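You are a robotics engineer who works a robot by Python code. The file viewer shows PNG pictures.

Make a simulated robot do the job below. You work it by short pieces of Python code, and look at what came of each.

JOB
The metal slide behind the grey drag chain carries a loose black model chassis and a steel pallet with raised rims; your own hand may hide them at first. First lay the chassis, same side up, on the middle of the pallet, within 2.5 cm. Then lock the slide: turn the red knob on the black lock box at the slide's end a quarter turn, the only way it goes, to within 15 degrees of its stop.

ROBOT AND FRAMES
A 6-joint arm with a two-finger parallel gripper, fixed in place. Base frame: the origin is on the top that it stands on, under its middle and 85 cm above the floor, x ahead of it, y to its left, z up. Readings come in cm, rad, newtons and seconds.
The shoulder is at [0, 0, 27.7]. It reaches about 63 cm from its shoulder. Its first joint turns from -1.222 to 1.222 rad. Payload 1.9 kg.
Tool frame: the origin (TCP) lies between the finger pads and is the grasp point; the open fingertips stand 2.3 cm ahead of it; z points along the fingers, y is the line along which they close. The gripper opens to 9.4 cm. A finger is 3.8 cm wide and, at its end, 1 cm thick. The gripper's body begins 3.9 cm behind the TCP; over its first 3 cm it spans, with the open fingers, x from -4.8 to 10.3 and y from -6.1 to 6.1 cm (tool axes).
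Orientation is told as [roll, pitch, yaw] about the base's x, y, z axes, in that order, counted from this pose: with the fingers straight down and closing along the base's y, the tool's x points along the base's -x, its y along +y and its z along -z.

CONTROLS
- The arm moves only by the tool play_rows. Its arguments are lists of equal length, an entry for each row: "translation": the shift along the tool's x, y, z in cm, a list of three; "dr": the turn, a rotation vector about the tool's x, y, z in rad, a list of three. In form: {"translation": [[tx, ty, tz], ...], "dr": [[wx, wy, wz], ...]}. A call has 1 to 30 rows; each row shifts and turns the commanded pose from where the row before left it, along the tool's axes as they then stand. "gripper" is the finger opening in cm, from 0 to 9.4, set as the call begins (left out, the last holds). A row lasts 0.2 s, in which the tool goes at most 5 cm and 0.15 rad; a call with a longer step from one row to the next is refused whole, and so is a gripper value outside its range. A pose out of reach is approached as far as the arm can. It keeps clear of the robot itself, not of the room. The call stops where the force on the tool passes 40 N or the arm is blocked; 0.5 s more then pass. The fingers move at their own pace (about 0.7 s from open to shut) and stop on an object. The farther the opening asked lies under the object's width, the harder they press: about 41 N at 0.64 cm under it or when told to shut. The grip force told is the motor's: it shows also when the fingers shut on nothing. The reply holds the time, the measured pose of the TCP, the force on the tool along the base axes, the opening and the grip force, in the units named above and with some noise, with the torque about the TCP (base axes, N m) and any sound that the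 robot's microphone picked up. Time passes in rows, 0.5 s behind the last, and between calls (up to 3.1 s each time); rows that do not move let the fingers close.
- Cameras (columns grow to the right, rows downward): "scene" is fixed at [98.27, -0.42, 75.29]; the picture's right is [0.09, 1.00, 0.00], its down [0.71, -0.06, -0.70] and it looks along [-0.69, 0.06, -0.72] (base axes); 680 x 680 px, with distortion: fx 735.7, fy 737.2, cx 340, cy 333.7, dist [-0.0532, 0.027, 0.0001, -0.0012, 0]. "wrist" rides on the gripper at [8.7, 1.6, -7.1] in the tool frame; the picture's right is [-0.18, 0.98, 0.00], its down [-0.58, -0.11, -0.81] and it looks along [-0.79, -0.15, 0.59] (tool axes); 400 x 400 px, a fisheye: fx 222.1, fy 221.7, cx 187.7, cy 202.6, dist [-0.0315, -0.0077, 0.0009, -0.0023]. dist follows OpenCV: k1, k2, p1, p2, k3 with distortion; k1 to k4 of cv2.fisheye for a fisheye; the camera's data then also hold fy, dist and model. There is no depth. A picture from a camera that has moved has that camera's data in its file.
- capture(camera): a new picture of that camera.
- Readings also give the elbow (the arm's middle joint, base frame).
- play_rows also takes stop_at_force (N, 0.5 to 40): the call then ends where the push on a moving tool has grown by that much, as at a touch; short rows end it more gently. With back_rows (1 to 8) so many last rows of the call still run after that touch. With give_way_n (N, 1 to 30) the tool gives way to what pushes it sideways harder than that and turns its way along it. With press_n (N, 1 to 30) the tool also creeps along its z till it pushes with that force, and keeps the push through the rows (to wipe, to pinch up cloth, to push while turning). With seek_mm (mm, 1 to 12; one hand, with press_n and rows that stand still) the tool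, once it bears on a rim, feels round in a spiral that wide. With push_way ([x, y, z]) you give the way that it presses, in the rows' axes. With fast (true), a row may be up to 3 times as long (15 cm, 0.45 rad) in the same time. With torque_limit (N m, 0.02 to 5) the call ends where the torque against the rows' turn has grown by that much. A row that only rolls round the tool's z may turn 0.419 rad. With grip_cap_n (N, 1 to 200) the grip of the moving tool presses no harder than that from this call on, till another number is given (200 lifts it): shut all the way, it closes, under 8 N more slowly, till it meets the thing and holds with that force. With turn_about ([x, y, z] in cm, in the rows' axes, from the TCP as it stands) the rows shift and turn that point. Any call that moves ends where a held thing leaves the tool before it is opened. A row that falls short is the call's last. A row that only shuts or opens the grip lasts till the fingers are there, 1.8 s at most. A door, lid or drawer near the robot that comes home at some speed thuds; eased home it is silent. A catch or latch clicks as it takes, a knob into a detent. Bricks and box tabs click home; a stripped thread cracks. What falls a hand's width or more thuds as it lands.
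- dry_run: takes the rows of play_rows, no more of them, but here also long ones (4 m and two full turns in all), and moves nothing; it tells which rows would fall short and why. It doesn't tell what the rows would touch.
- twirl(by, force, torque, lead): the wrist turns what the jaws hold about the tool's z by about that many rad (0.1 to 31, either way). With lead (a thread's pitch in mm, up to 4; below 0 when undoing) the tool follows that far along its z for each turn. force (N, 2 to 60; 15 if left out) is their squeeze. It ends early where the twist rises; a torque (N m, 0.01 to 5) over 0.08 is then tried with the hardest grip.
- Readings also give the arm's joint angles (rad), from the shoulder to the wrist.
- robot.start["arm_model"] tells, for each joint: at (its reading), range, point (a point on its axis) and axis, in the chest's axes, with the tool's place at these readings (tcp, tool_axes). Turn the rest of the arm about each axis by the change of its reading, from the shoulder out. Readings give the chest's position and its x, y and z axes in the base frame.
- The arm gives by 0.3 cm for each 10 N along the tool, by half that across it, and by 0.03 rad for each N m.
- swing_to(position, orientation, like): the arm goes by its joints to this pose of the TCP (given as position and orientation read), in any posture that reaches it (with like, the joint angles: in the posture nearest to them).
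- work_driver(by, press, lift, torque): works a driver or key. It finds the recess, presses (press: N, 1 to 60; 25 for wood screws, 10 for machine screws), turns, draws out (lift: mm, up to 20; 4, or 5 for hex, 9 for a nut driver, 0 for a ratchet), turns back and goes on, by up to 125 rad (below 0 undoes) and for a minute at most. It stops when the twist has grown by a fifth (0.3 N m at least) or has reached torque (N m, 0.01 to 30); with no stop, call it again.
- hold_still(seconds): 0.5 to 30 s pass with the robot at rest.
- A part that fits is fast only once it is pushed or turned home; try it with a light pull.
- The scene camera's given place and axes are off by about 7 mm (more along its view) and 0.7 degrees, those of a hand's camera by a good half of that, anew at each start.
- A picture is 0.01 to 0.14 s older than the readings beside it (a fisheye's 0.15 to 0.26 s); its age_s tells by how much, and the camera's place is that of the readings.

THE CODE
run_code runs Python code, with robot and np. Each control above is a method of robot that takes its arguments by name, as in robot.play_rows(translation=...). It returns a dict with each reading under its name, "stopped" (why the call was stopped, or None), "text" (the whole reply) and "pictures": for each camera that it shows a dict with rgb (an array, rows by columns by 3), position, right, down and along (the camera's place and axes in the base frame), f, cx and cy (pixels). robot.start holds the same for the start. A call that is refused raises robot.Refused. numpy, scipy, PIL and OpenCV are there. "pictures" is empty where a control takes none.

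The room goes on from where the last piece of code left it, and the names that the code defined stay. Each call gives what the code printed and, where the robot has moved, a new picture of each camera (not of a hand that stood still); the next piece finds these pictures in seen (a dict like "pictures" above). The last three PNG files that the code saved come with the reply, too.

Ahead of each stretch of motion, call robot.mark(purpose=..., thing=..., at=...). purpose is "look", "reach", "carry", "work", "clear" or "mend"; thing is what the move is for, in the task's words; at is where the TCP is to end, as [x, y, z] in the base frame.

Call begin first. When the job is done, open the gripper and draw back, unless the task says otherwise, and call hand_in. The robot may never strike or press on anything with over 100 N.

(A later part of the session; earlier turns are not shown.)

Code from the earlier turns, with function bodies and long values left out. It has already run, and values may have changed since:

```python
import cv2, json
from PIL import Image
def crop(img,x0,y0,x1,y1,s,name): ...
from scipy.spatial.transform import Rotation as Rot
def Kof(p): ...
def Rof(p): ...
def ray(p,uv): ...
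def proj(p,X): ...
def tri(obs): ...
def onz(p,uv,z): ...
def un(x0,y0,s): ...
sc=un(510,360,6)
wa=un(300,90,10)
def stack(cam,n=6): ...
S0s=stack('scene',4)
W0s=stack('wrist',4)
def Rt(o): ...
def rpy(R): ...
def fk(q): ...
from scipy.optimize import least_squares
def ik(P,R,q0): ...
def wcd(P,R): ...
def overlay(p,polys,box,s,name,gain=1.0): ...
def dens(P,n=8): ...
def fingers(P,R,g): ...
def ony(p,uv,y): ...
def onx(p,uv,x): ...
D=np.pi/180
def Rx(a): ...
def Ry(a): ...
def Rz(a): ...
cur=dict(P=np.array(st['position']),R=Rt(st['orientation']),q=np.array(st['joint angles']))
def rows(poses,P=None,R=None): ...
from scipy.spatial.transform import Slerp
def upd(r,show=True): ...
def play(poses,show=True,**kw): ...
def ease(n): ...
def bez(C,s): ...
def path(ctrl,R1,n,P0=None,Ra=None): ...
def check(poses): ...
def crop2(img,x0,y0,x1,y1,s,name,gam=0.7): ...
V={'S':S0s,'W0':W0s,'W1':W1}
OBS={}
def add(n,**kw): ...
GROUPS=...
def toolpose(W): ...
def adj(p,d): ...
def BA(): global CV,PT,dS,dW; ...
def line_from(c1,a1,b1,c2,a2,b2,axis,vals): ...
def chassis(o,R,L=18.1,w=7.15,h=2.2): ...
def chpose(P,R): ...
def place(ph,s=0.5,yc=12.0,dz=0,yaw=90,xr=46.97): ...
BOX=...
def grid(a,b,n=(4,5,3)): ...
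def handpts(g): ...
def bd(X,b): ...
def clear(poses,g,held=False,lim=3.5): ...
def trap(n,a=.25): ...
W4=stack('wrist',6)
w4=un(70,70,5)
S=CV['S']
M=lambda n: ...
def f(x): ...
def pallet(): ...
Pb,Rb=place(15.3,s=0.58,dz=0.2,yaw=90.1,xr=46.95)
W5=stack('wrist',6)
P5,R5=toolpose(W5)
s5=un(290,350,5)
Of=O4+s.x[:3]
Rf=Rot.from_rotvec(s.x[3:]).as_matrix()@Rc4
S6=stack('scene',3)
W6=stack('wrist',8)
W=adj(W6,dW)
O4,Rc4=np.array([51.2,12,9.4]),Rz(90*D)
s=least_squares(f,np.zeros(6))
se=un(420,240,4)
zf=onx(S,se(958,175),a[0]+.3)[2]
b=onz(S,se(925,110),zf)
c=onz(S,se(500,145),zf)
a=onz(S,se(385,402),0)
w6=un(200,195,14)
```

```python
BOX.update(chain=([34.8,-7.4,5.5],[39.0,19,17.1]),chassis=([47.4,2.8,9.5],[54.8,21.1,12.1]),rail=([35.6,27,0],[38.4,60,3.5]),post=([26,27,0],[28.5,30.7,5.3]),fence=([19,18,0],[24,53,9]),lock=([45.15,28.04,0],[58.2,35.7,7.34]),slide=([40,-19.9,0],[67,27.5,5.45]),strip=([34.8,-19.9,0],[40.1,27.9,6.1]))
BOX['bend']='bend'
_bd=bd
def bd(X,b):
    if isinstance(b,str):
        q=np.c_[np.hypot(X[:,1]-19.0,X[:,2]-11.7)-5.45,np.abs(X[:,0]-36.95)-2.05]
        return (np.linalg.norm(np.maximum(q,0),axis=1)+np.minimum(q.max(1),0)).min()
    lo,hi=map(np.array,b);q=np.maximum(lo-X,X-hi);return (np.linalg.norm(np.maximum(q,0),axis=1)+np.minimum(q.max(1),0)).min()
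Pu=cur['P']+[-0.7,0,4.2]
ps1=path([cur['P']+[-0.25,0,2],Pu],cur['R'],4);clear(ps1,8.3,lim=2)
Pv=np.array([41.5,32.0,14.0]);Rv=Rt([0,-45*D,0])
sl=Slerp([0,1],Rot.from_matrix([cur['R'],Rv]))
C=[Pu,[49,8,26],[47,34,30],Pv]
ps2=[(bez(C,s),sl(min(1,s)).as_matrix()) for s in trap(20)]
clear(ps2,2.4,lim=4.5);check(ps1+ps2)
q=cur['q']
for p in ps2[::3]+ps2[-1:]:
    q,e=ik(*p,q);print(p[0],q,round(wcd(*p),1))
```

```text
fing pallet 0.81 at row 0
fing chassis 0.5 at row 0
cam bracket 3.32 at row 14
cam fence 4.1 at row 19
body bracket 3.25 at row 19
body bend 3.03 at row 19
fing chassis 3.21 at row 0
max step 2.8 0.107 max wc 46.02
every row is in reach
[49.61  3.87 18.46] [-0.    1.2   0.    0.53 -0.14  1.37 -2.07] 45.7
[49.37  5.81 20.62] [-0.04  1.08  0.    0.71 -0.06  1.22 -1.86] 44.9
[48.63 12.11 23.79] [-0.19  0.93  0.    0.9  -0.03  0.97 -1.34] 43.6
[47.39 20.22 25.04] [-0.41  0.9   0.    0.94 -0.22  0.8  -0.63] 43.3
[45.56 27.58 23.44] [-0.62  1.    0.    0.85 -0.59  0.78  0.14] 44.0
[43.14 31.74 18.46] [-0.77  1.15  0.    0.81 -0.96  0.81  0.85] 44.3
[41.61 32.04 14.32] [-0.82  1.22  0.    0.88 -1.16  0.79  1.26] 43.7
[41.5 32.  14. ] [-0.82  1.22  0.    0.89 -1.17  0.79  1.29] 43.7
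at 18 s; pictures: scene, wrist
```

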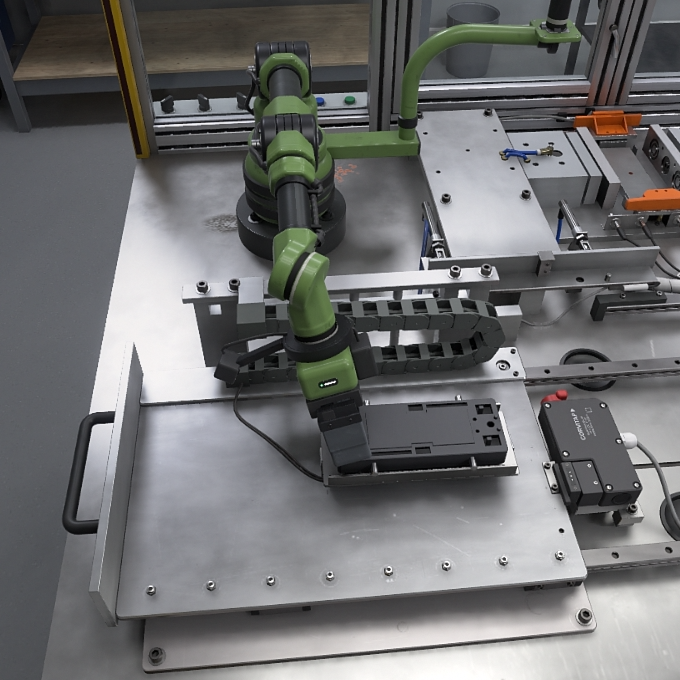

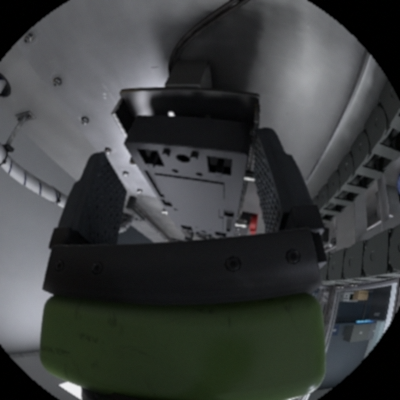

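```python
robot.mark(purpose='clear',thing='black model chassis',at=Pu.tolist())
r=play(ps1,show=False);print(r['position'],r['stopped'])
if not r['stopped']:
    robot.mark(purpose='reach',thing='red knob',at=Pv.tolist())
    r=play(ps2,gripper=2.4)
S7=stack('scene',3);W7=stack('wrist',10);P7,R7=toolpose(W7);print(P7,rpy(R7))
u=proj(adj(W7,dW),[44,30.5,5.5])[0];print(u)
x0,y0=int(u[0])-60,int(u[1])-50;print(x0,y0)
crop2(W7['rgb'],x0,y0,x0+130,y0+110,9,'a.png',0.8)
```

```text
[49.59, 3.84, 18.08] None
clock: 23.7
position: [41.54, 32.14, 13.88]
orientation: [0.003, -0.788, -0.002]
wrist_force: [-0.3, 0.1, -0.7]
moment: [0.01, 0.03, -0.01]
finger_gap: 2.41
grasp_force: 0.2
joint angles: [-0.824, 1.232, 0.0, 0.88, -1.175, 0.794, 1.293]
elbow: [16.97, 18.18, 34.18]
joints allow a turn about the tool's z of: [1.745, -4.189]
chest position: [0.06, 0.1, 27.71]
chest axes: [[1.0, 0.0, 0.0], [0.0, 1.0, 0.0], [0.0, 0.0, 1.0]]
[41.55 32.13 13.83] [ 0.   -0.79 -0.  ]
[147.73  70.29]
87 20
at 24 s; pictures: scene, wrist, a.png
```

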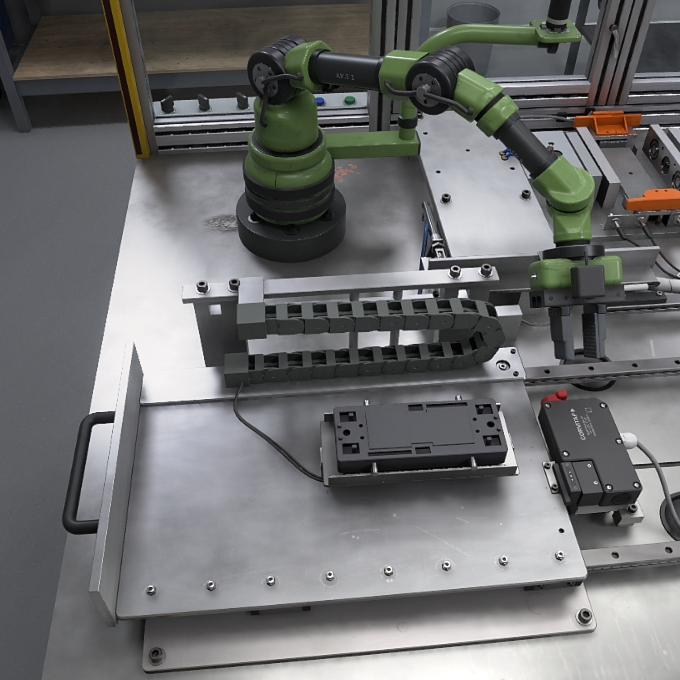

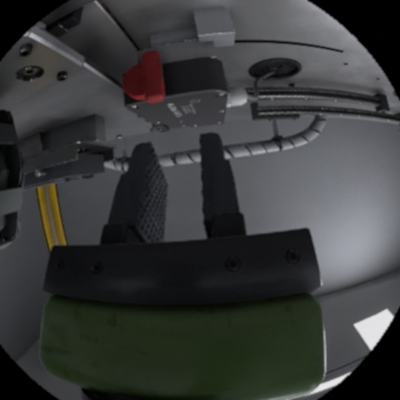

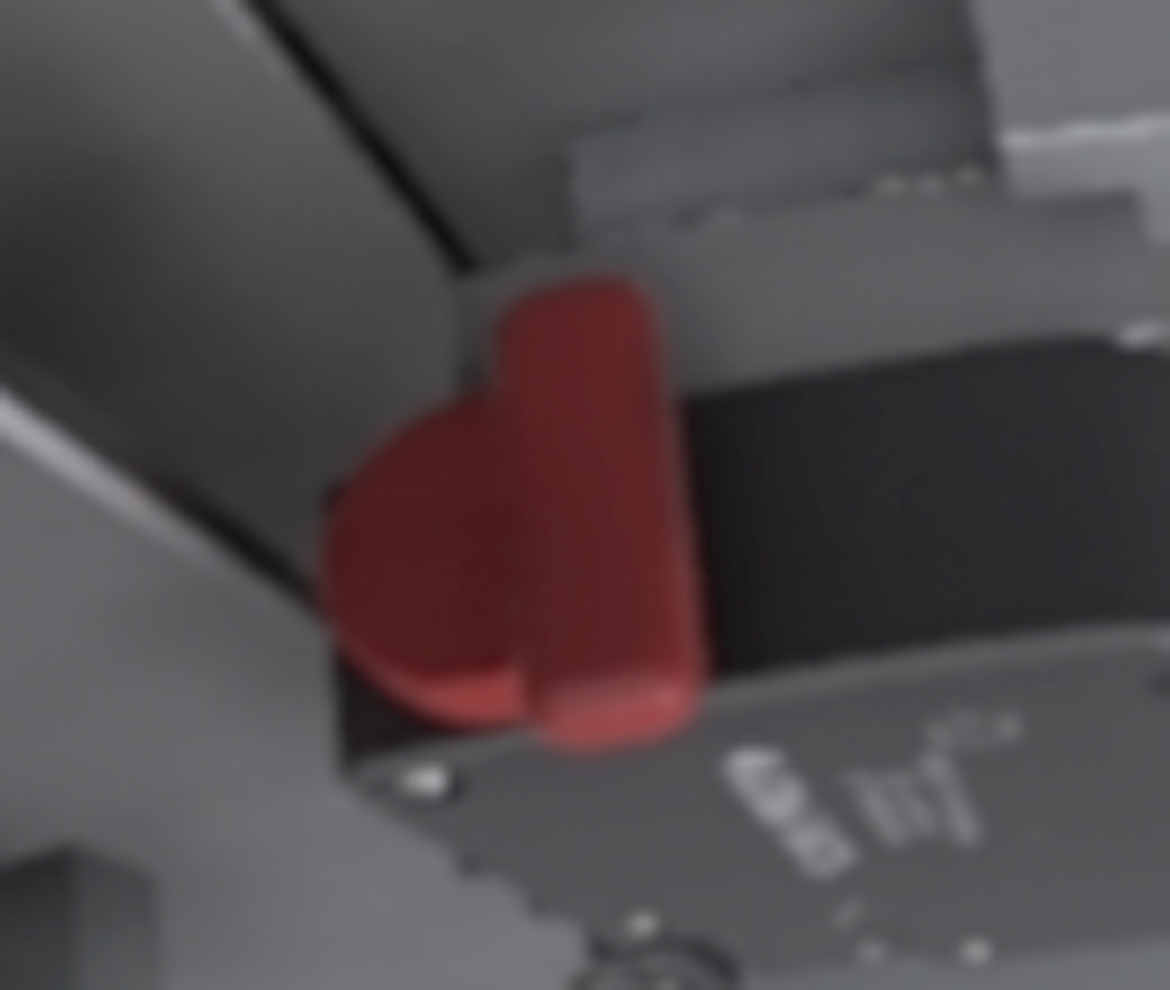

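```python
w7=un(87,20,9)
V['W7']=W7;V['W4']=W4
add('box screw1',W7=w7(425,779));add('box screw3',W7=w7(643,922))
add('box screw5',S=sc(594,764),W7=w7(975,950));GROUPS[3].append('box screw5')
add('rim4',W4=w4(282,120));add('nut4',W4=w4(136,181));add('nut5',W4=w4(241,337))
import io,contextlib
buf=io.StringIO()
with contextlib.redirect_stdout(buf): BA()
print('\n'.join(l for l in buf.getvalue().split('\n') if l.startswith(('rms','box','rim','nut'))))
S=CV['S'];W=CV['W7']
def rect(p,x,name,y0=25.5,y1=35.5,z0=1,z1=10,s=100,polys=[]):
    Y,Z=np.meshgrid(np.arange(y0,y1,1/s),np.arange(z1,z0,-1/s))
    uv=proj(p,np.c_[np.full(Y.size,x),Y.ravel(),Z.ravel()]).reshape(*Y.shape,2).astype(np.float32)
    a=cv2.remap(p['rgb'],uv[...,0],uv[...,1],cv2.INTER_CUBIC);a=(255*(a/255.)**.65).astype(np.uint8)
    for y in range(int(np.ceil(y0)),int(y1)+1):
        cv2.putText(a,str(y),(int((y-y0)*s),15),0,.5,(255,255,0),1)
        for z in range(int(z0),int(z1)+1):
            cv2.drawMarker(a,(int((y-y0)*s),int((z1-z)*s)),(0,255,255),cv2.MARKER_CROSS,7,1);cv2.putText(a,str(z),(2,int((z1-z)*s)),0,.5,(255,255,0),1)
    for P in polys:
        P=np.array(P);cv2.polylines(a,[np.round(np.c_[(P[:,0]-y0)*s,(z1-P[:,1])*s]).astype(np.int32)],True,(0,255,0),1,cv2.LINE_AA)
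    Image.fromarray(a).save(name)
print('box top edge',line_from(S,sc(345,241),sc(510,229),W,w7(720,683),w7(1080,624),1,[29,34]),onz(W,w7(720,683),7.34),onz(W,w7(342,768),7.34))
print('tip',tri([(S,sc(311,200)),(W,w7(615,722))]))
rect(W,44.1,'a.png')
crop2(W7['rgb'],0,0,300,170,4,'b.png',0.7)
```

```text
rms 7.738069930176508 dS [-0.37 -0.53  0.34] [-0.06  0.04 -0.17] dW [ 0.39 -0.04 -0.09] [-0.07 -0.02 -0.42] screws [ 2.7  -4.93  2.17  3.95]
box screw1 [45.71 28.66  7.29] [0.11 0.07 0.1 ] {'S': 0.3, 'W0': 0.1, 'W7': 0.3}
box screw2 [46.26 35.28  7.28] [0.13 0.09 0.1 ] {'S': 0.1, 'W0': 0.2}
box screw3 [52.61 28.74  7.28] [0.11 0.07 0.1 ] {'S': 0.1, 'W0': 0.3, 'W7': 0.2}
box screw4 [51.5  35.36  7.28] [0.12 0.09 0.1 ] {'S': 0.1, 'W0': 0.4}
nut3 [63.87 -4.62  5.62] [0.08 0.08 0.12] {'S': 0.1, 'W0': 0.4}
nut4 [63.83  1.42  5.62] [0.08 0.08 0.12] {'S': 0.3, 'W0': 0.2, 'W1': 0.7, 'W4': 10.3}
nut5 [63.82  7.31  5.62] [0.09 0.08 0.12] {'S': 0.3, 'W0': 0.1, 'W1': 0.7, 'W4': 1.8}
rim4 [55.38  1.9  10.22] [0.1  0.21 0.11] {'S': 1.4, 'W1': 1.2, 'W4': 34.1}
rim1 [47.04  2.04 10.22] [0.08 0.06 0.11] {'S': 0.1, 'W1': 0.1}
box screw5 [57.35 32.15  7.28] [0.12 0.09 0.1 ] {'S': 0.2, 'W7': 0.3}
box top edge [array([45.11, 29.  ,  7.25]), array([45.08, 34.  ,  7.22])] [44.83 31.42  7.34] [44.83 28.3   7.34]
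tip (array([44.34, 30.7 ,  7.67]), [0.01, 0.01])
at 24 s; pictures: a.png, b.png
```

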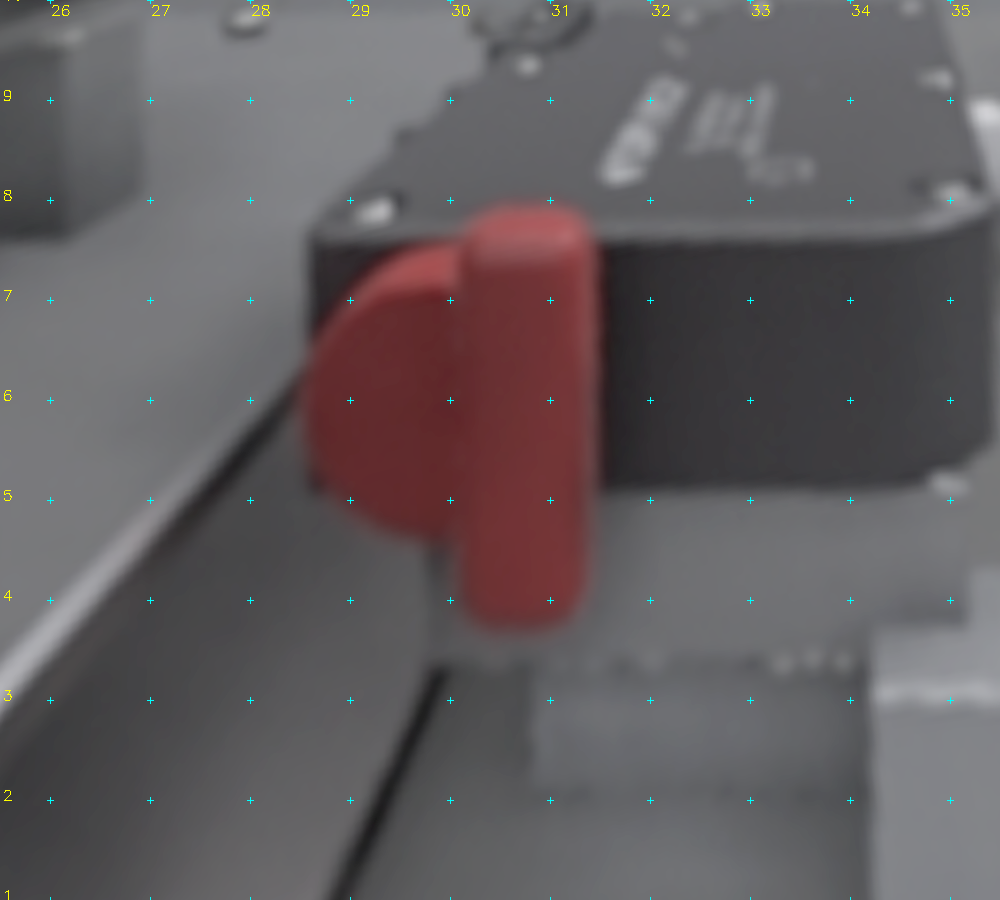

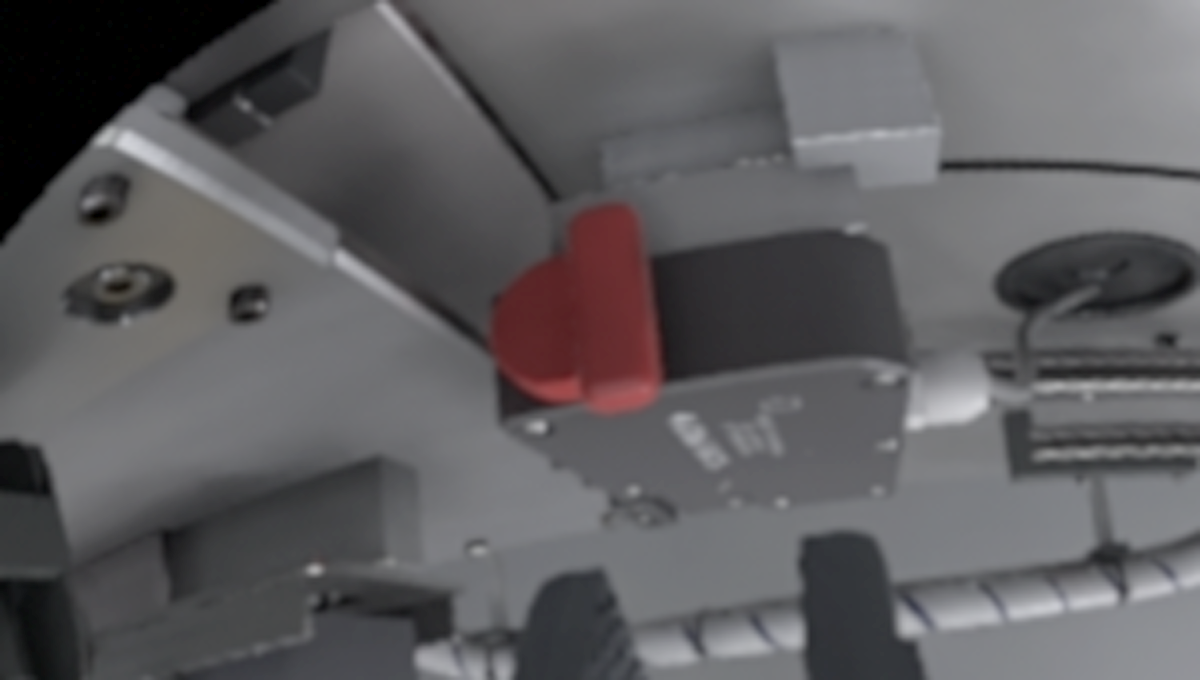

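```python
del OBS['nut4']['W4'],OBS['nut5']['W4']
w7b=un(0,0,4)
add('box screw2',W7=w7b(886,378));add('box screw4',W7=w7b(887,445));add('box screw6',S=sc(761,749),W7=w7b(878,491));GROUPS[3].append('box screw6')
add('strip bolt1',S=se(374,443),W7=w7b(99,203));add('strip bolt2',S=se(384,533),W7=w7b(247,305));add('strip bolt3',S=se(332,504),W7=w7b(117,287))
buf=io.StringIO()
with contextlib.redirect_stdout(buf): BA()
print('\n'.join(l for l in buf.getvalue().split('\n') if l.startswith(('rms','box','rim','strip'))))
S=CV['S'];W=CV['W7']
sph=np.array([[np.cos(a)*np.cos(b),np.sin(a)*np.cos(b),np.sin(b)] for a in np.linspace(0,2*np.pi,20,endpoint=False) for b in np.linspace(-np.pi/2,np.pi/2,11)])
def knobparts(k,al=0):
    yc,zc,rd,xd,yb0,yb1,hl,xb,xb1,rr=k
    t=np.linspace(0,2*np.pi,48)
    disk=np.vstack([np.c_[np.full(48,x),yc+rd*np.cos(t),zc+rd*np.sin(t)] for x in(xd,45.05)])
    c=grid([xb+rr,yb0+rr,zc-hl+rr],[xb1-rr,yb1-rr,zc+hl-rr],(2,2,2))
    bar=(c[:,None]+rr*sph[None]).reshape(-1,3)
    o=np.array([0,yc,zc]);return [(X-o)@Rx(al).T+o for X in(disk,bar)]
from scipy.spatial import ConvexHull
def sdf2(uv,pts):
    e=ConvexHull(pts).equations;return (uv@e[:,:2].T+e[:,2]).max(1)
def redcontour(p,box):
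    x0,y0,x1,y1=box;a=cv2.resize(p['rgb'][y0:y1,x0:x1].astype(np.float32),None,fx=8,fy=8,interpolation=cv2.INTER_CUBIC)
    red=a[...,0]-a[...,1];mx=cv2.dilate(red,np.ones((41,41),np.uint8));m=((red>.5*mx)&(red>10)).astype(np.uint8)
    c=max(cv2.findContours(m,cv2.RETR_EXTERNAL,cv2.CHAIN_APPROX_NONE)[0],key=len)[:,0]
    return (c[::4]+.5)/8-.5+[x0,y0]
c7=redcontour(W7,(110,40,180,115));cS=redcontour(S0s,(530,380,580,415));W6a=adj(W6,dW);c6=redcontour(W6,(240,205,266,240))
cS=cS[cS[:,1]<399-(cS[:,0]-560)*.08];c6=c6[(c6[:,1]>217)&(c6[:,0]>254.3)]
def fk_(k):
    ps=knobparts(k);res=[]
    for p,c in((W,c7),(S,cS),(W6a,c6)): res.append(np.minimum(*[sdf2(c,proj(p,X)) for X in ps]))
    return np.r_[np.concatenate(res),(k[8]-44.95)*10]
s=least_squares(fk_,[29.9,5.7,1.4,44.2,30.1,31.4,1.95,43.85,44.95,.4],loss='soft_l1',f_scale=.4);KN=s.x;print(KN,np.sqrt(np.mean(s.fun**2)))
def hull3(p,X):
    h=ConvexHull(proj(p,X)).vertices;return X[np.r_[h,h[0]]]
overlay(W,[hull3(W,X) for X in knobparts(KN)],(110,40,180,115),10,'a.png',1.5)
overlay(S,[hull3(S,X) for X in knobparts(KN)],(530,380,590,425),14,'b.png')
overlay(W6a,[hull3(W6a,X) for X in knobparts(KN)],(230,195,280,245),14,'c.png')
print('finger corner at rim touch',P5+R5@[1.9,3.585+.55,2.3])
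```

```text
rms 0.4658355362951118 dS [-0.46 -0.4   0.33] [ 0.01  0.08 -0.07] dW [ 0.38 -0.06 -0.02] [-0.32  0.04 -0.38] screws [ 2.68 -4.9   2.16  3.93]
box screw1 [45.84 28.62  7.35] [0.08 0.06 0.09] {'S': 0.5, 'W0': 0.2, 'W7': 0.3}
box screw2 [46.44 35.15  7.36] [0.09 0.06 0.09] {'S': 0.2, 'W0': 0.4, 'W7': 0.2}
box screw3 [52.75 28.67  7.36] [0.08 0.07 0.09] {'S': 0.3, 'W0': 0.3, 'W7': 0.3}
box screw4 [51.67 35.25  7.37] [0.09 0.07 0.09] {'S': 0.1, 'W0': 0.5, 'W7': 0.2}
rim4 [55.42  2.   10.26] [0.05 0.05 0.1 ] {'S': 0.0, 'W1': 0.1, 'W4': 0.0}
rim1 [47.12  2.   10.27] [0.06 0.05 0.1 ] {'S': 0.1, 'W1': 0.1}
box screw5 [57.49 32.07  7.36] [0.09 0.08 0.09] {'S': 0.1, 'W7': 0.1}
box screw6 [57.5  35.15  7.37] [0.1  0.1  0.09] {'S': 0.5, 'W7': 0.6}
strip bolt1 [35.86 27.16  6.28] [0.08 0.07 0.09] {'S': 0.2, 'W7': 0.1}
strip bolt2 [39.65 26.55  6.25] [0.08 0.06 0.09] {'S': 0.2, 'W7': 0.1}
strip bolt3 [37.99 25.34  5.88] [0.08 0.07 0.09] {'S': 0.0, 'W7': 0.0}
[29.82  5.88  1.44 44.4  30.04 31.38  2.04 43.9  44.71  0.4 ] 0.4724643148363033
finger corner at rim touch [46.96  2.36 10.45]
at 24 s; pictures: a.png, b.png, c.png
```

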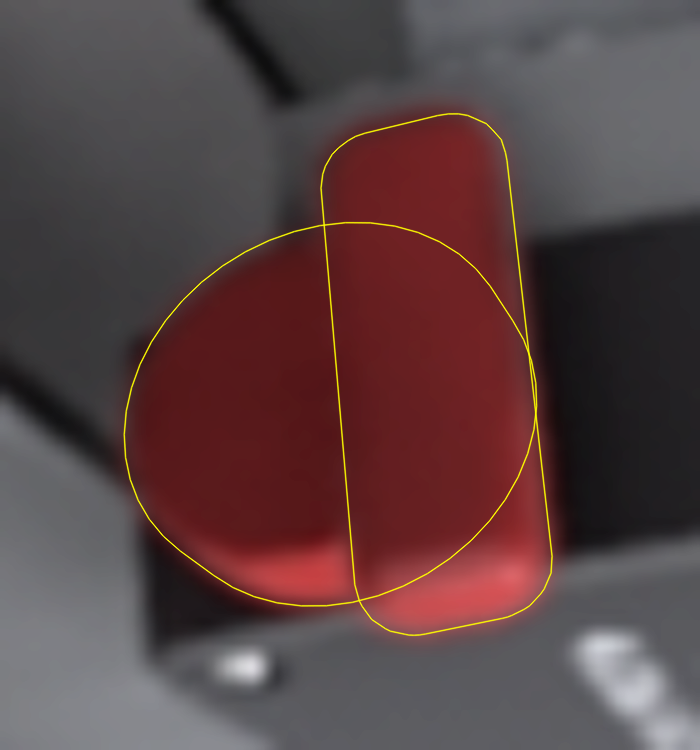

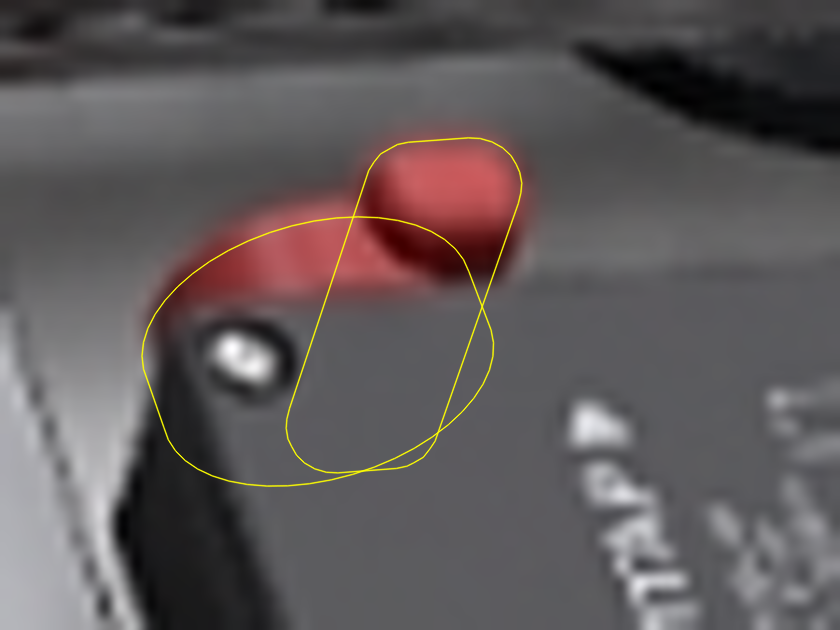

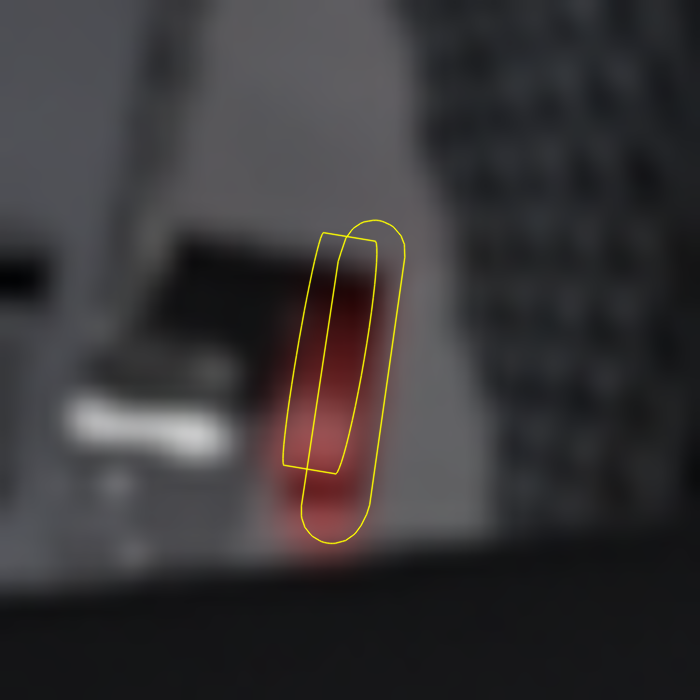

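```python
KN=np.array([29.85,5.85,1.42,44.25,30.05,31.35,2.0,44.05,44.95,.4])
G=2.41;cA=np.array([1.9,-(G/2+1.0),2.3])
def poseat(c,X,R): return np.array(X)-R@c,R
def arcA(al,gap=0):
    l=1.2+.35*al/90;a=al*D
    X=[44.45,29.85+(1.5+gap)*np.cos(a)-l*np.sin(a),5.85+(1.5+gap)*np.sin(a)+l*np.cos(a)]
    return poseat(cA,X,Rt([0,-48*D,(6-8*al/90)*D]))
for al in(0,30,60,90): print(al,arcA(al)[0],wcd(*arcA(al)))
clear([arcA(a) for a in range(0,91,10)],G,lim=2.5)
Pk,Rk=arcA(0,.45)
ps=path([Pk+[-.6,.2,3],Pk],Rk,9);clear(ps,G,lim=2.5);check(ps)
robot.mark(purpose='reach',thing='red knob',at=Pk.tolist())
r=play(ps,stop_at_force=5)
def look(al=0,polys=True):
    global Sx,Wx,Px,Rx_
    Sx=adj(stack('scene',3),dS);w=stack('wrist',8);Px,Rx_=toolpose(w);Wx=adj(w,dW);print('tool',Px,rpy(Rx_)/D)
    u=proj(Wx,[44,30.3,6.3])[0];x0,y0=max(0,int(u[0])-70),max(0,int(u[1])-60)
    overlay(Wx,[hull3(Wx,X) for X in knobparts(KN,al*D)]+fingers(Px,Rx_,G),(x0,y0,x0+150,y0+130),7,'a.png',1.6)
    rect(Wx,44.2,'b.png')
    crop2(Sx['rgb'],515,355,625,435,10,'c.png',.8)
look();print('corner',Px+Rx_@cA)
```

```text
0 [43.78 33.5  10.  ] 45.474945885634426
30 [43.88 32.67 10.69] 45.237801415806885
60 [43.99 31.56 10.82] 44.90577385348687
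90 [44.09 30.52 10.3 ] 44.73031862607794
cam post 2.48 at row 9
body bend 1.2 at row 9
fing slide 2.06 at row 9
fing lock 0.42 at row 0
fing lock 0.42 at row 8
max step 0.83 0.019 max wc 45.79
every row is in reach
clock: 26.4
position: [43.71, 34.04, 9.84]
orientation: [0.0, -0.838, 0.1]
wrist_force: [0.7, -0.4, -0.2]
moment: [0.01, -0.01, 0.0]
finger_gap: 2.41
grasp_force: 0.1
joint angles: [-0.806, 1.515, 0.0, 0.457, -1.089, 0.782, 1.079]
elbow: [17.67, 18.75, 27.16]
joints allow a turn about the tool's z of: [1.92, -4.014]
chest position: [0.06, 0.1, 27.71]
chest axes: [[1.0, 0.0, 0.0], [0.0, 1.0, 0.0], [0.0, 0.0, 1.0]]
tool [43.7  34.05  9.86] [  0.12 -47.99   5.61]
corner [44.35 31.91  6.9 ]
at 26 s; pictures: scene, wrist, a.png, b.png, c.png
```

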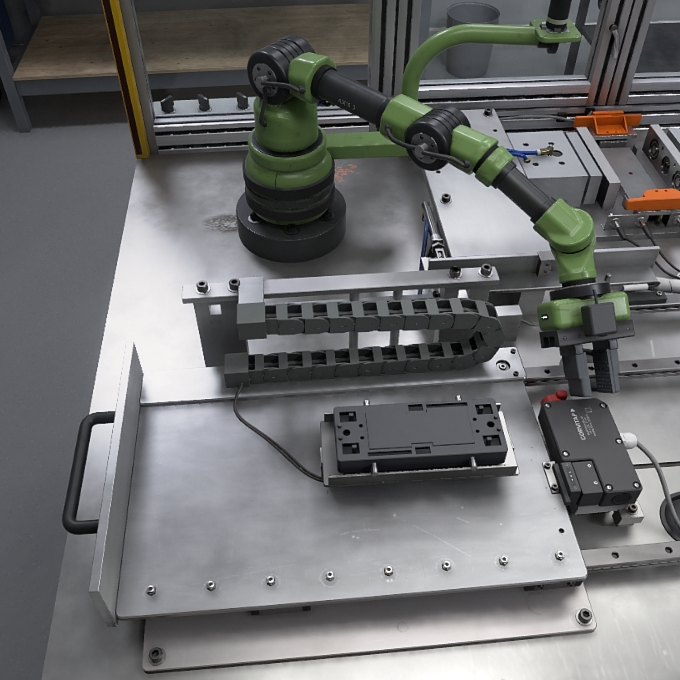

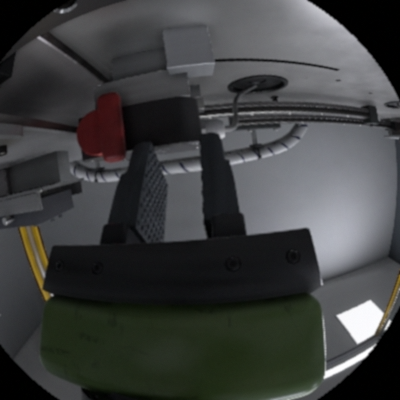

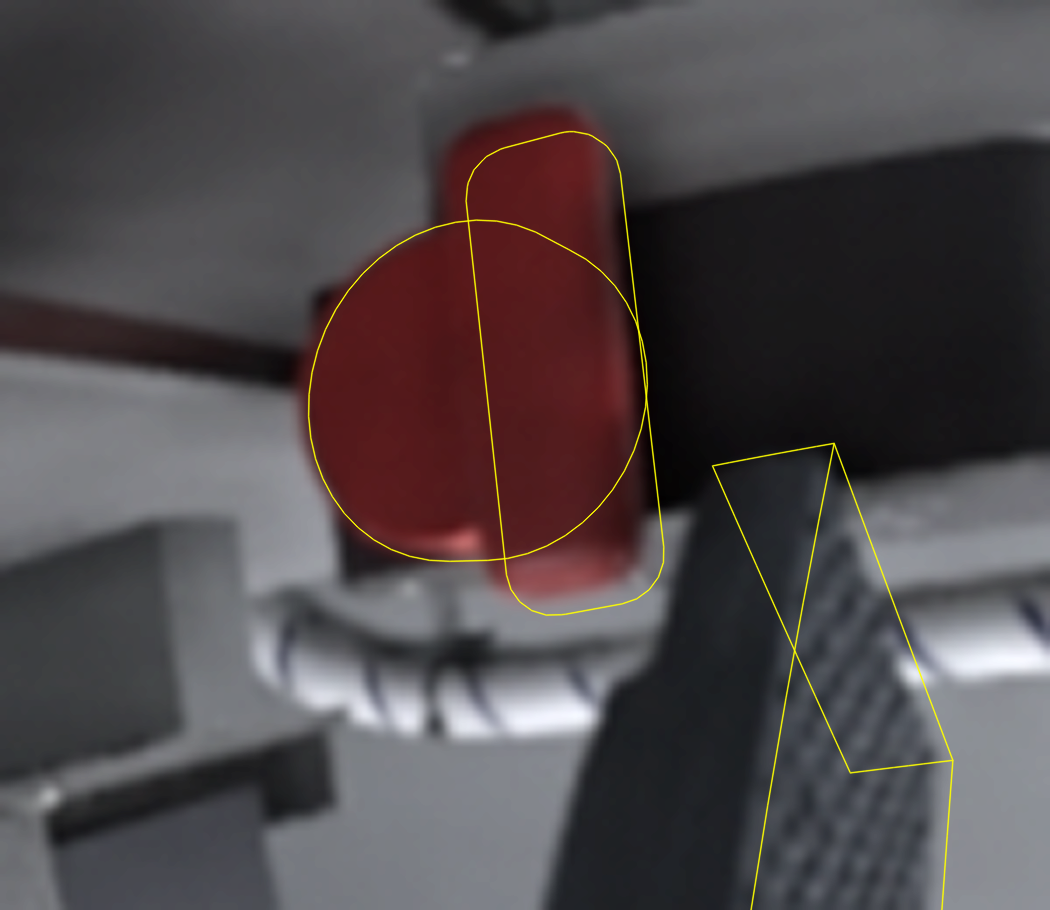

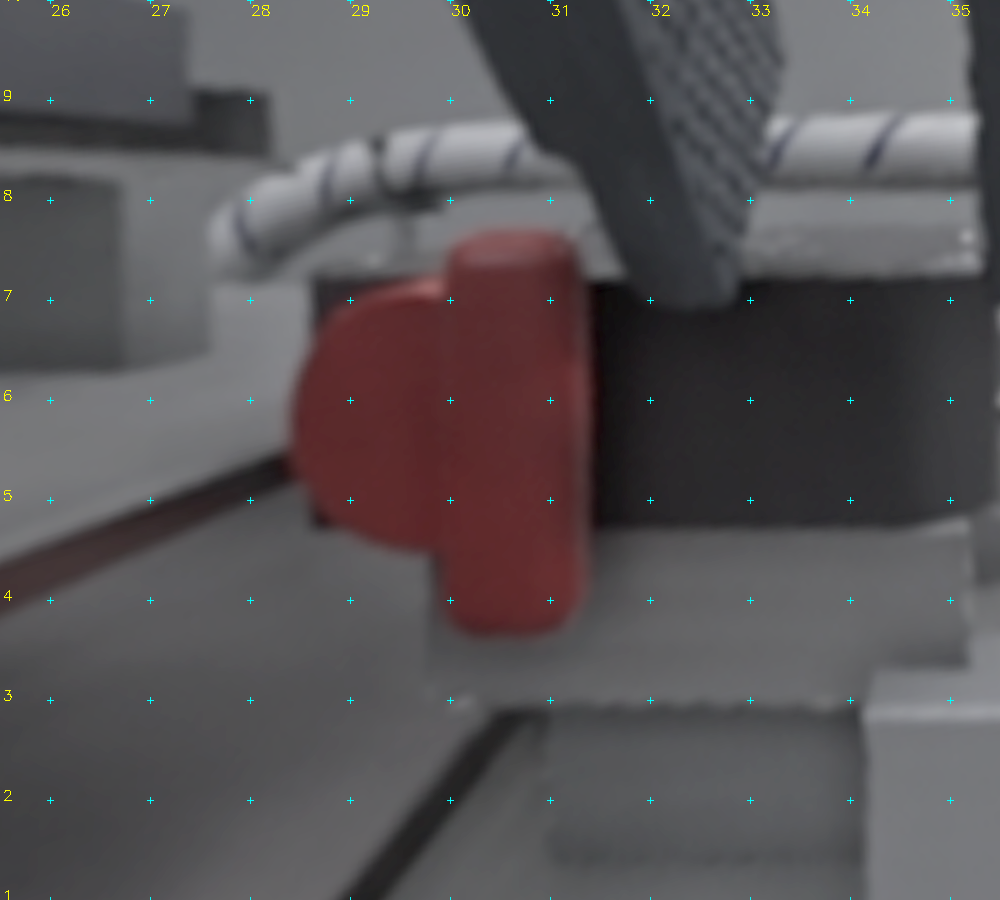

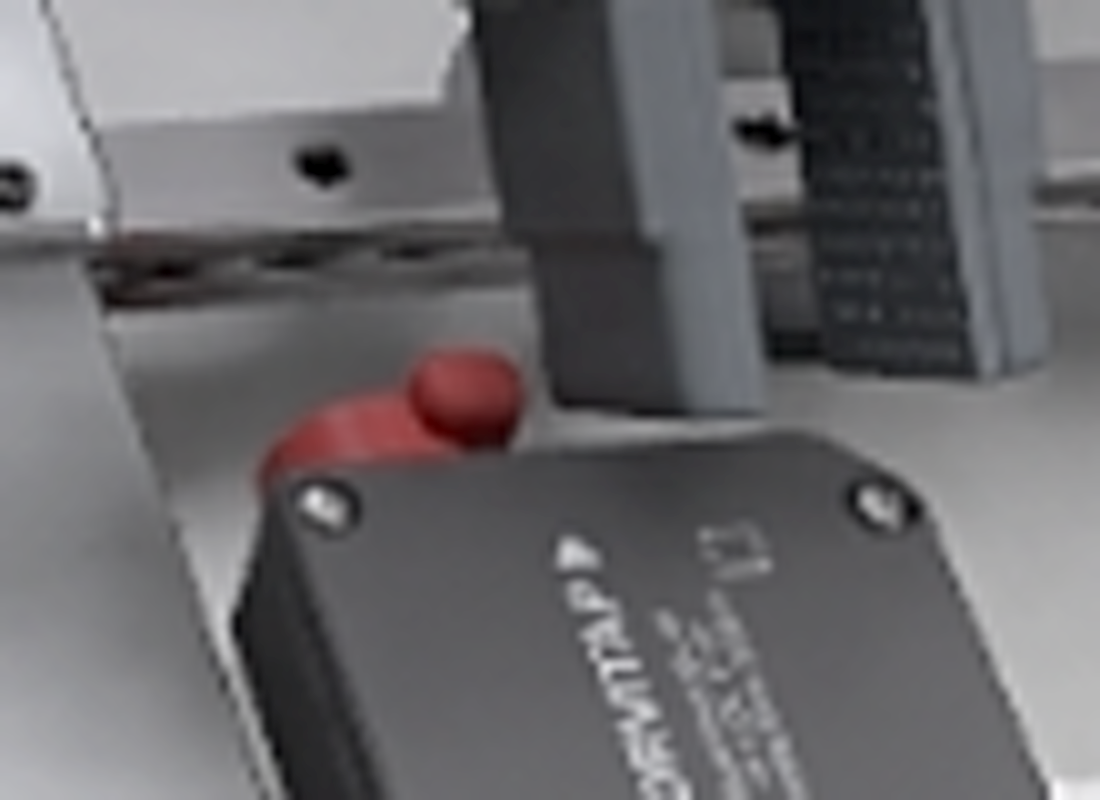

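```python
Wk0=Wx
ps=[arcA(0,g) for g in(.3,.15,.05,0)]+[arcA(a) for a in(2,4,6,8,10,12.5,15,18,21,24,27,30)]
robot.mark(purpose='work',thing='red knob',at=ps[-1][0].tolist())
r=play(ps,stop_at_force=7)
look(0);print('corner',Px+Rx_@cA)
```

```text
clock: 30.1
position: [43.93, 32.66, 10.59]
orientation: [-0.002, -0.844, 0.063]
wrist_force: [1.2, 2.5, 1.9]
moment: [0.01, -0.04, 0.04]
finger_gap: 2.42
grasp_force: 0.1
joint angles: [-0.794, 1.424, 0.0, 0.635, -1.187, 0.742, 1.234]
elbow: [18.07, 18.56, 29.01]
joints allow a turn about the tool's z of: [1.745, -4.189]
chest position: [0.06, 0.1, 27.71]
chest axes: [[1.0, 0.0, 0.0], [0.0, 1.0, 0.0], [0.0, 0.0, 1.0]]
tool [43.86 32.71 10.54] [ -0.17 -48.27   3.68]
corner [44.44 30.54  7.59]
at 30 s; pictures: scene, wrist, a.png, b.png, c.png
```

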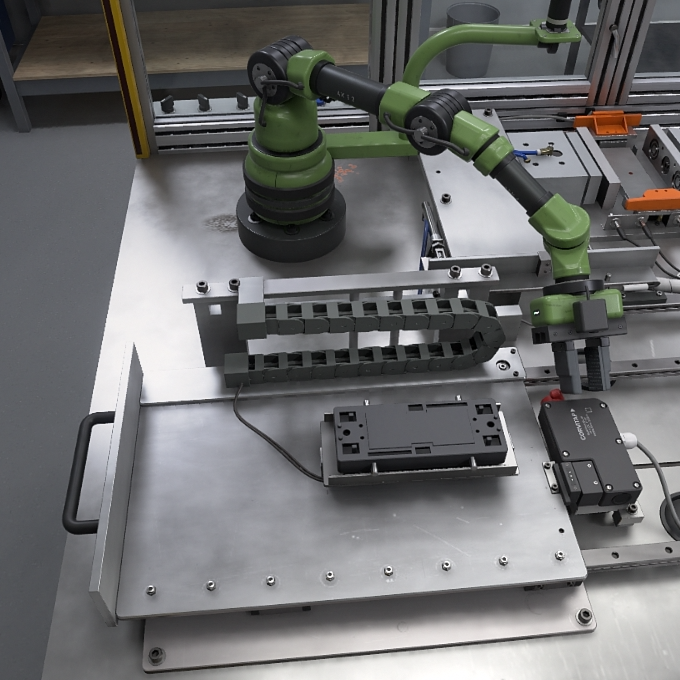

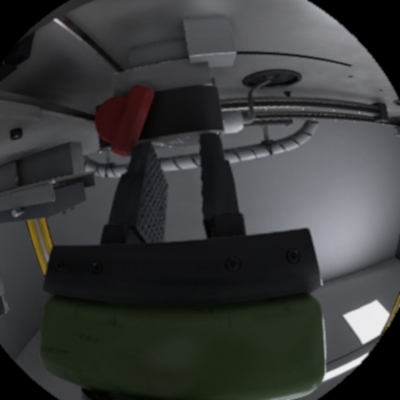

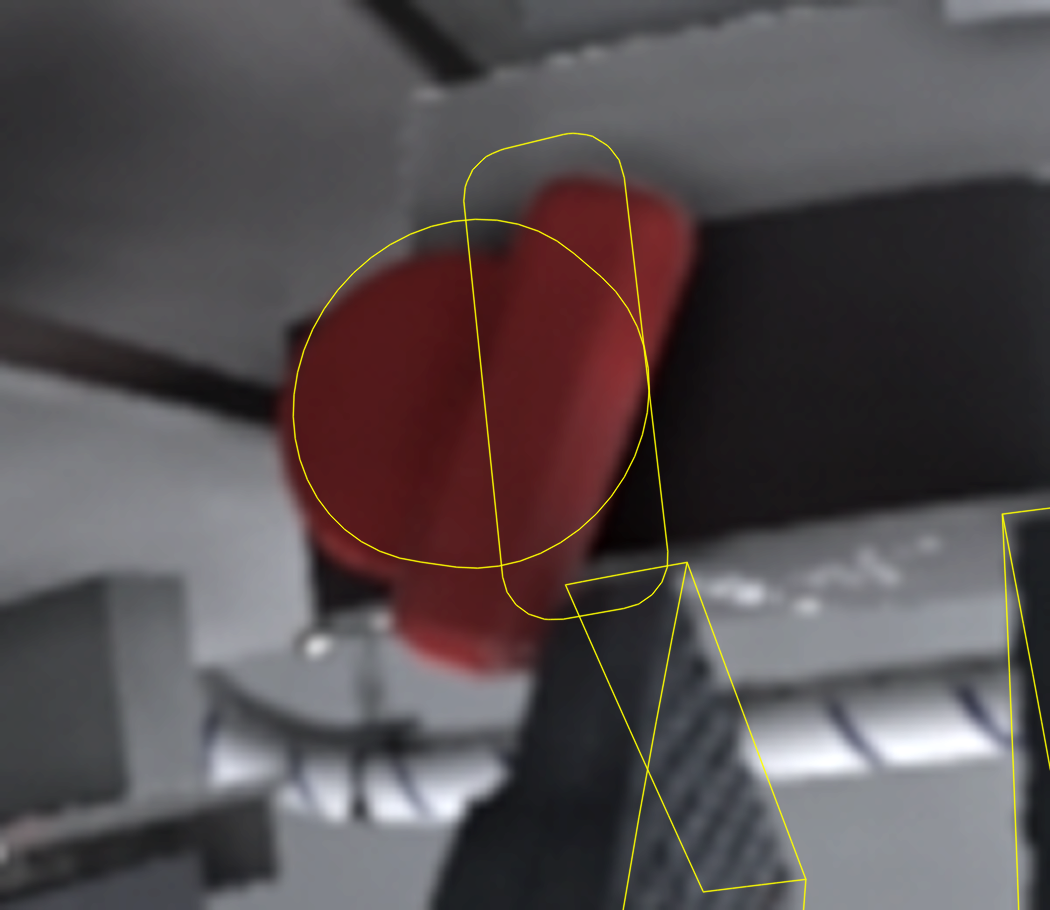

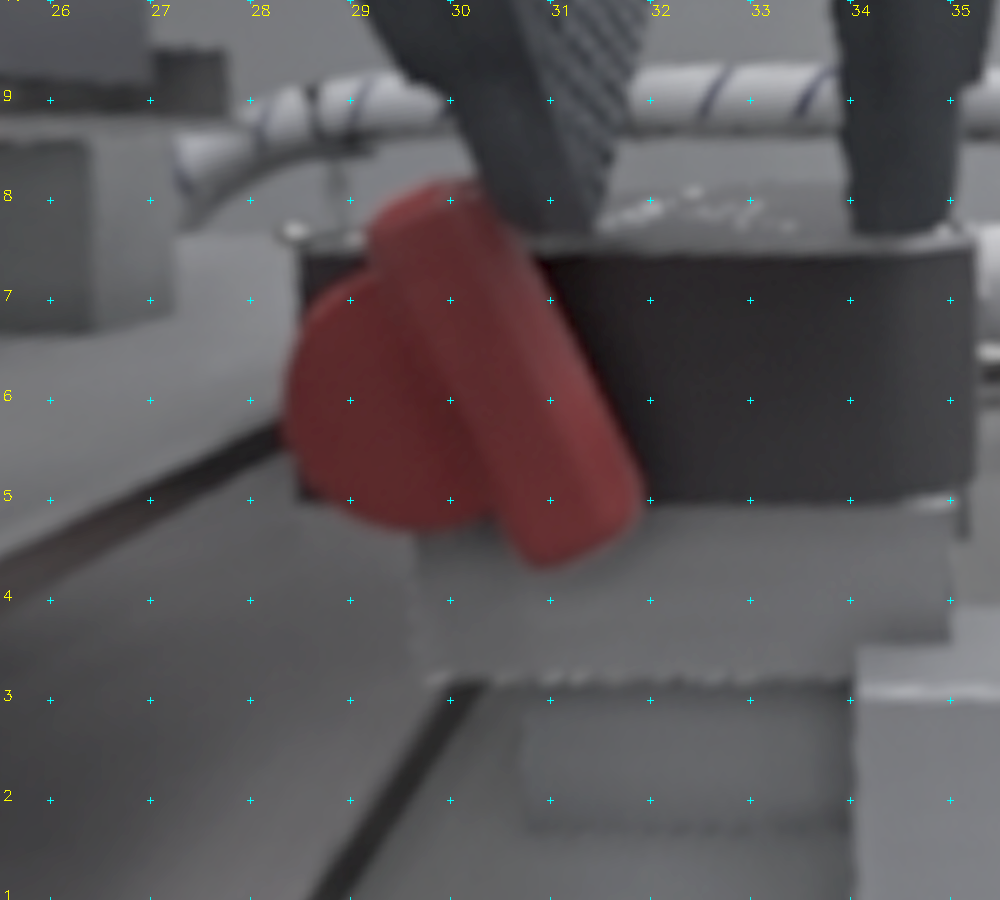

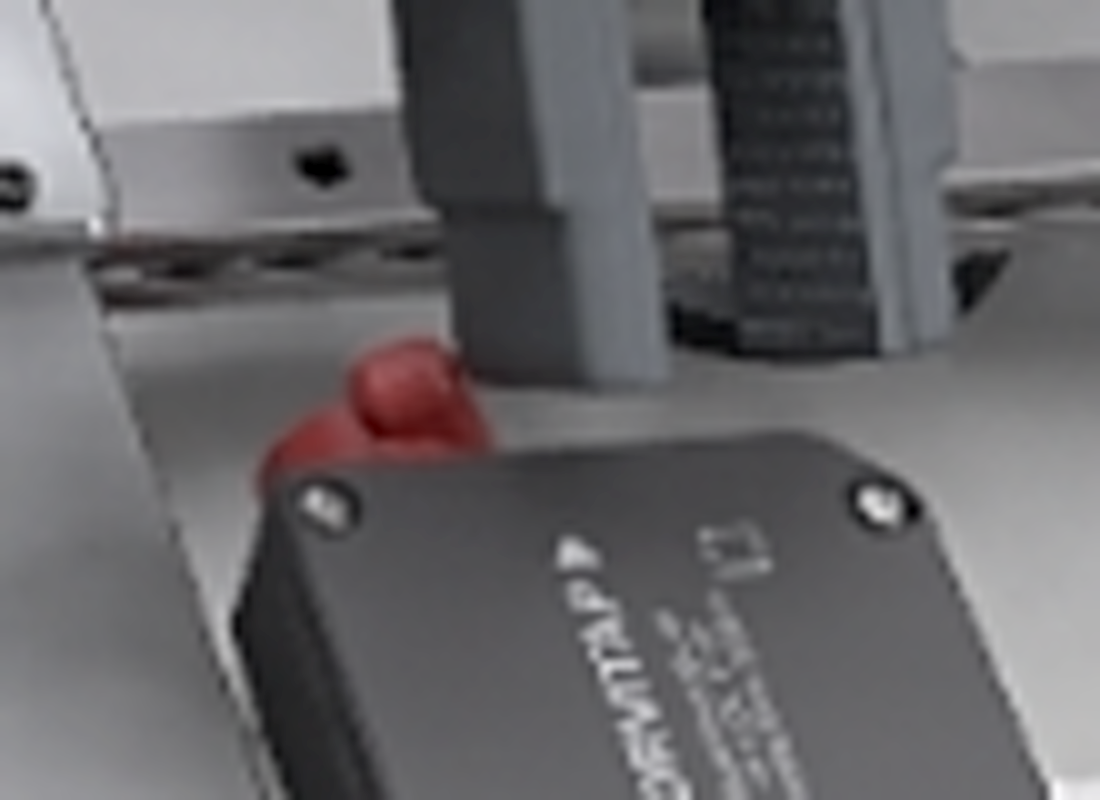

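```python
ps=[]
for a in(33,37,42,47,52,57,62,66,70,74,77,80,82.5,85,87,89,91,93,95):
    P,R=arcA(a);t=min(1,(a-30)/60)
    ps.append((P+[0.03*t,-0.08*np.sin(np.pi*t),0.13*np.sin(np.pi*t)],R))
clear(ps,G,lim=2)
robot.mark(purpose='work',thing='red knob',at=ps[-1][0].tolist())
r=play(ps,stop_at_force=7)
look(90);print('corner',Px+Rx_@cA)
```

```text
body bend 1.12 at row 18
fing slide 1.88 at row 18
fing lock 0.48 at row 18
clock: 34.0
position: [44.08, 30.65, 10.42]
orientation: [-0.003, -0.843, -0.026]
wrist_force: [0.8, -0.9, 1.7]
moment: [0.01, -0.01, -0.03]
finger_gap: 2.43
grasp_force: 0.0
joint angles: [-0.777, 1.386, 0.0, 0.733, -1.265, 0.773, 1.361]
elbow: [18.63, 18.27, 29.94]
joints allow a turn about the tool's z of: [1.571, -4.363]
chest position: [0.06, 0.1, 27.71]
chest axes: [[1.0, 0.0, 0.0], [0.0, 1.0, 0.0], [0.0, 0.0, 1.0]]
heard: click
stopped in row 17: the force on the tool changed by as much as was asked; the commanded pose now lies on the row's line, as far along as the tool got
tool [44.11 30.83 10.43] [ -0.19 -48.23  -1.43]
corner [44.5  28.61  7.49]
at 34 s; pictures: scene, wrist, a.png, b.png, c.png
```

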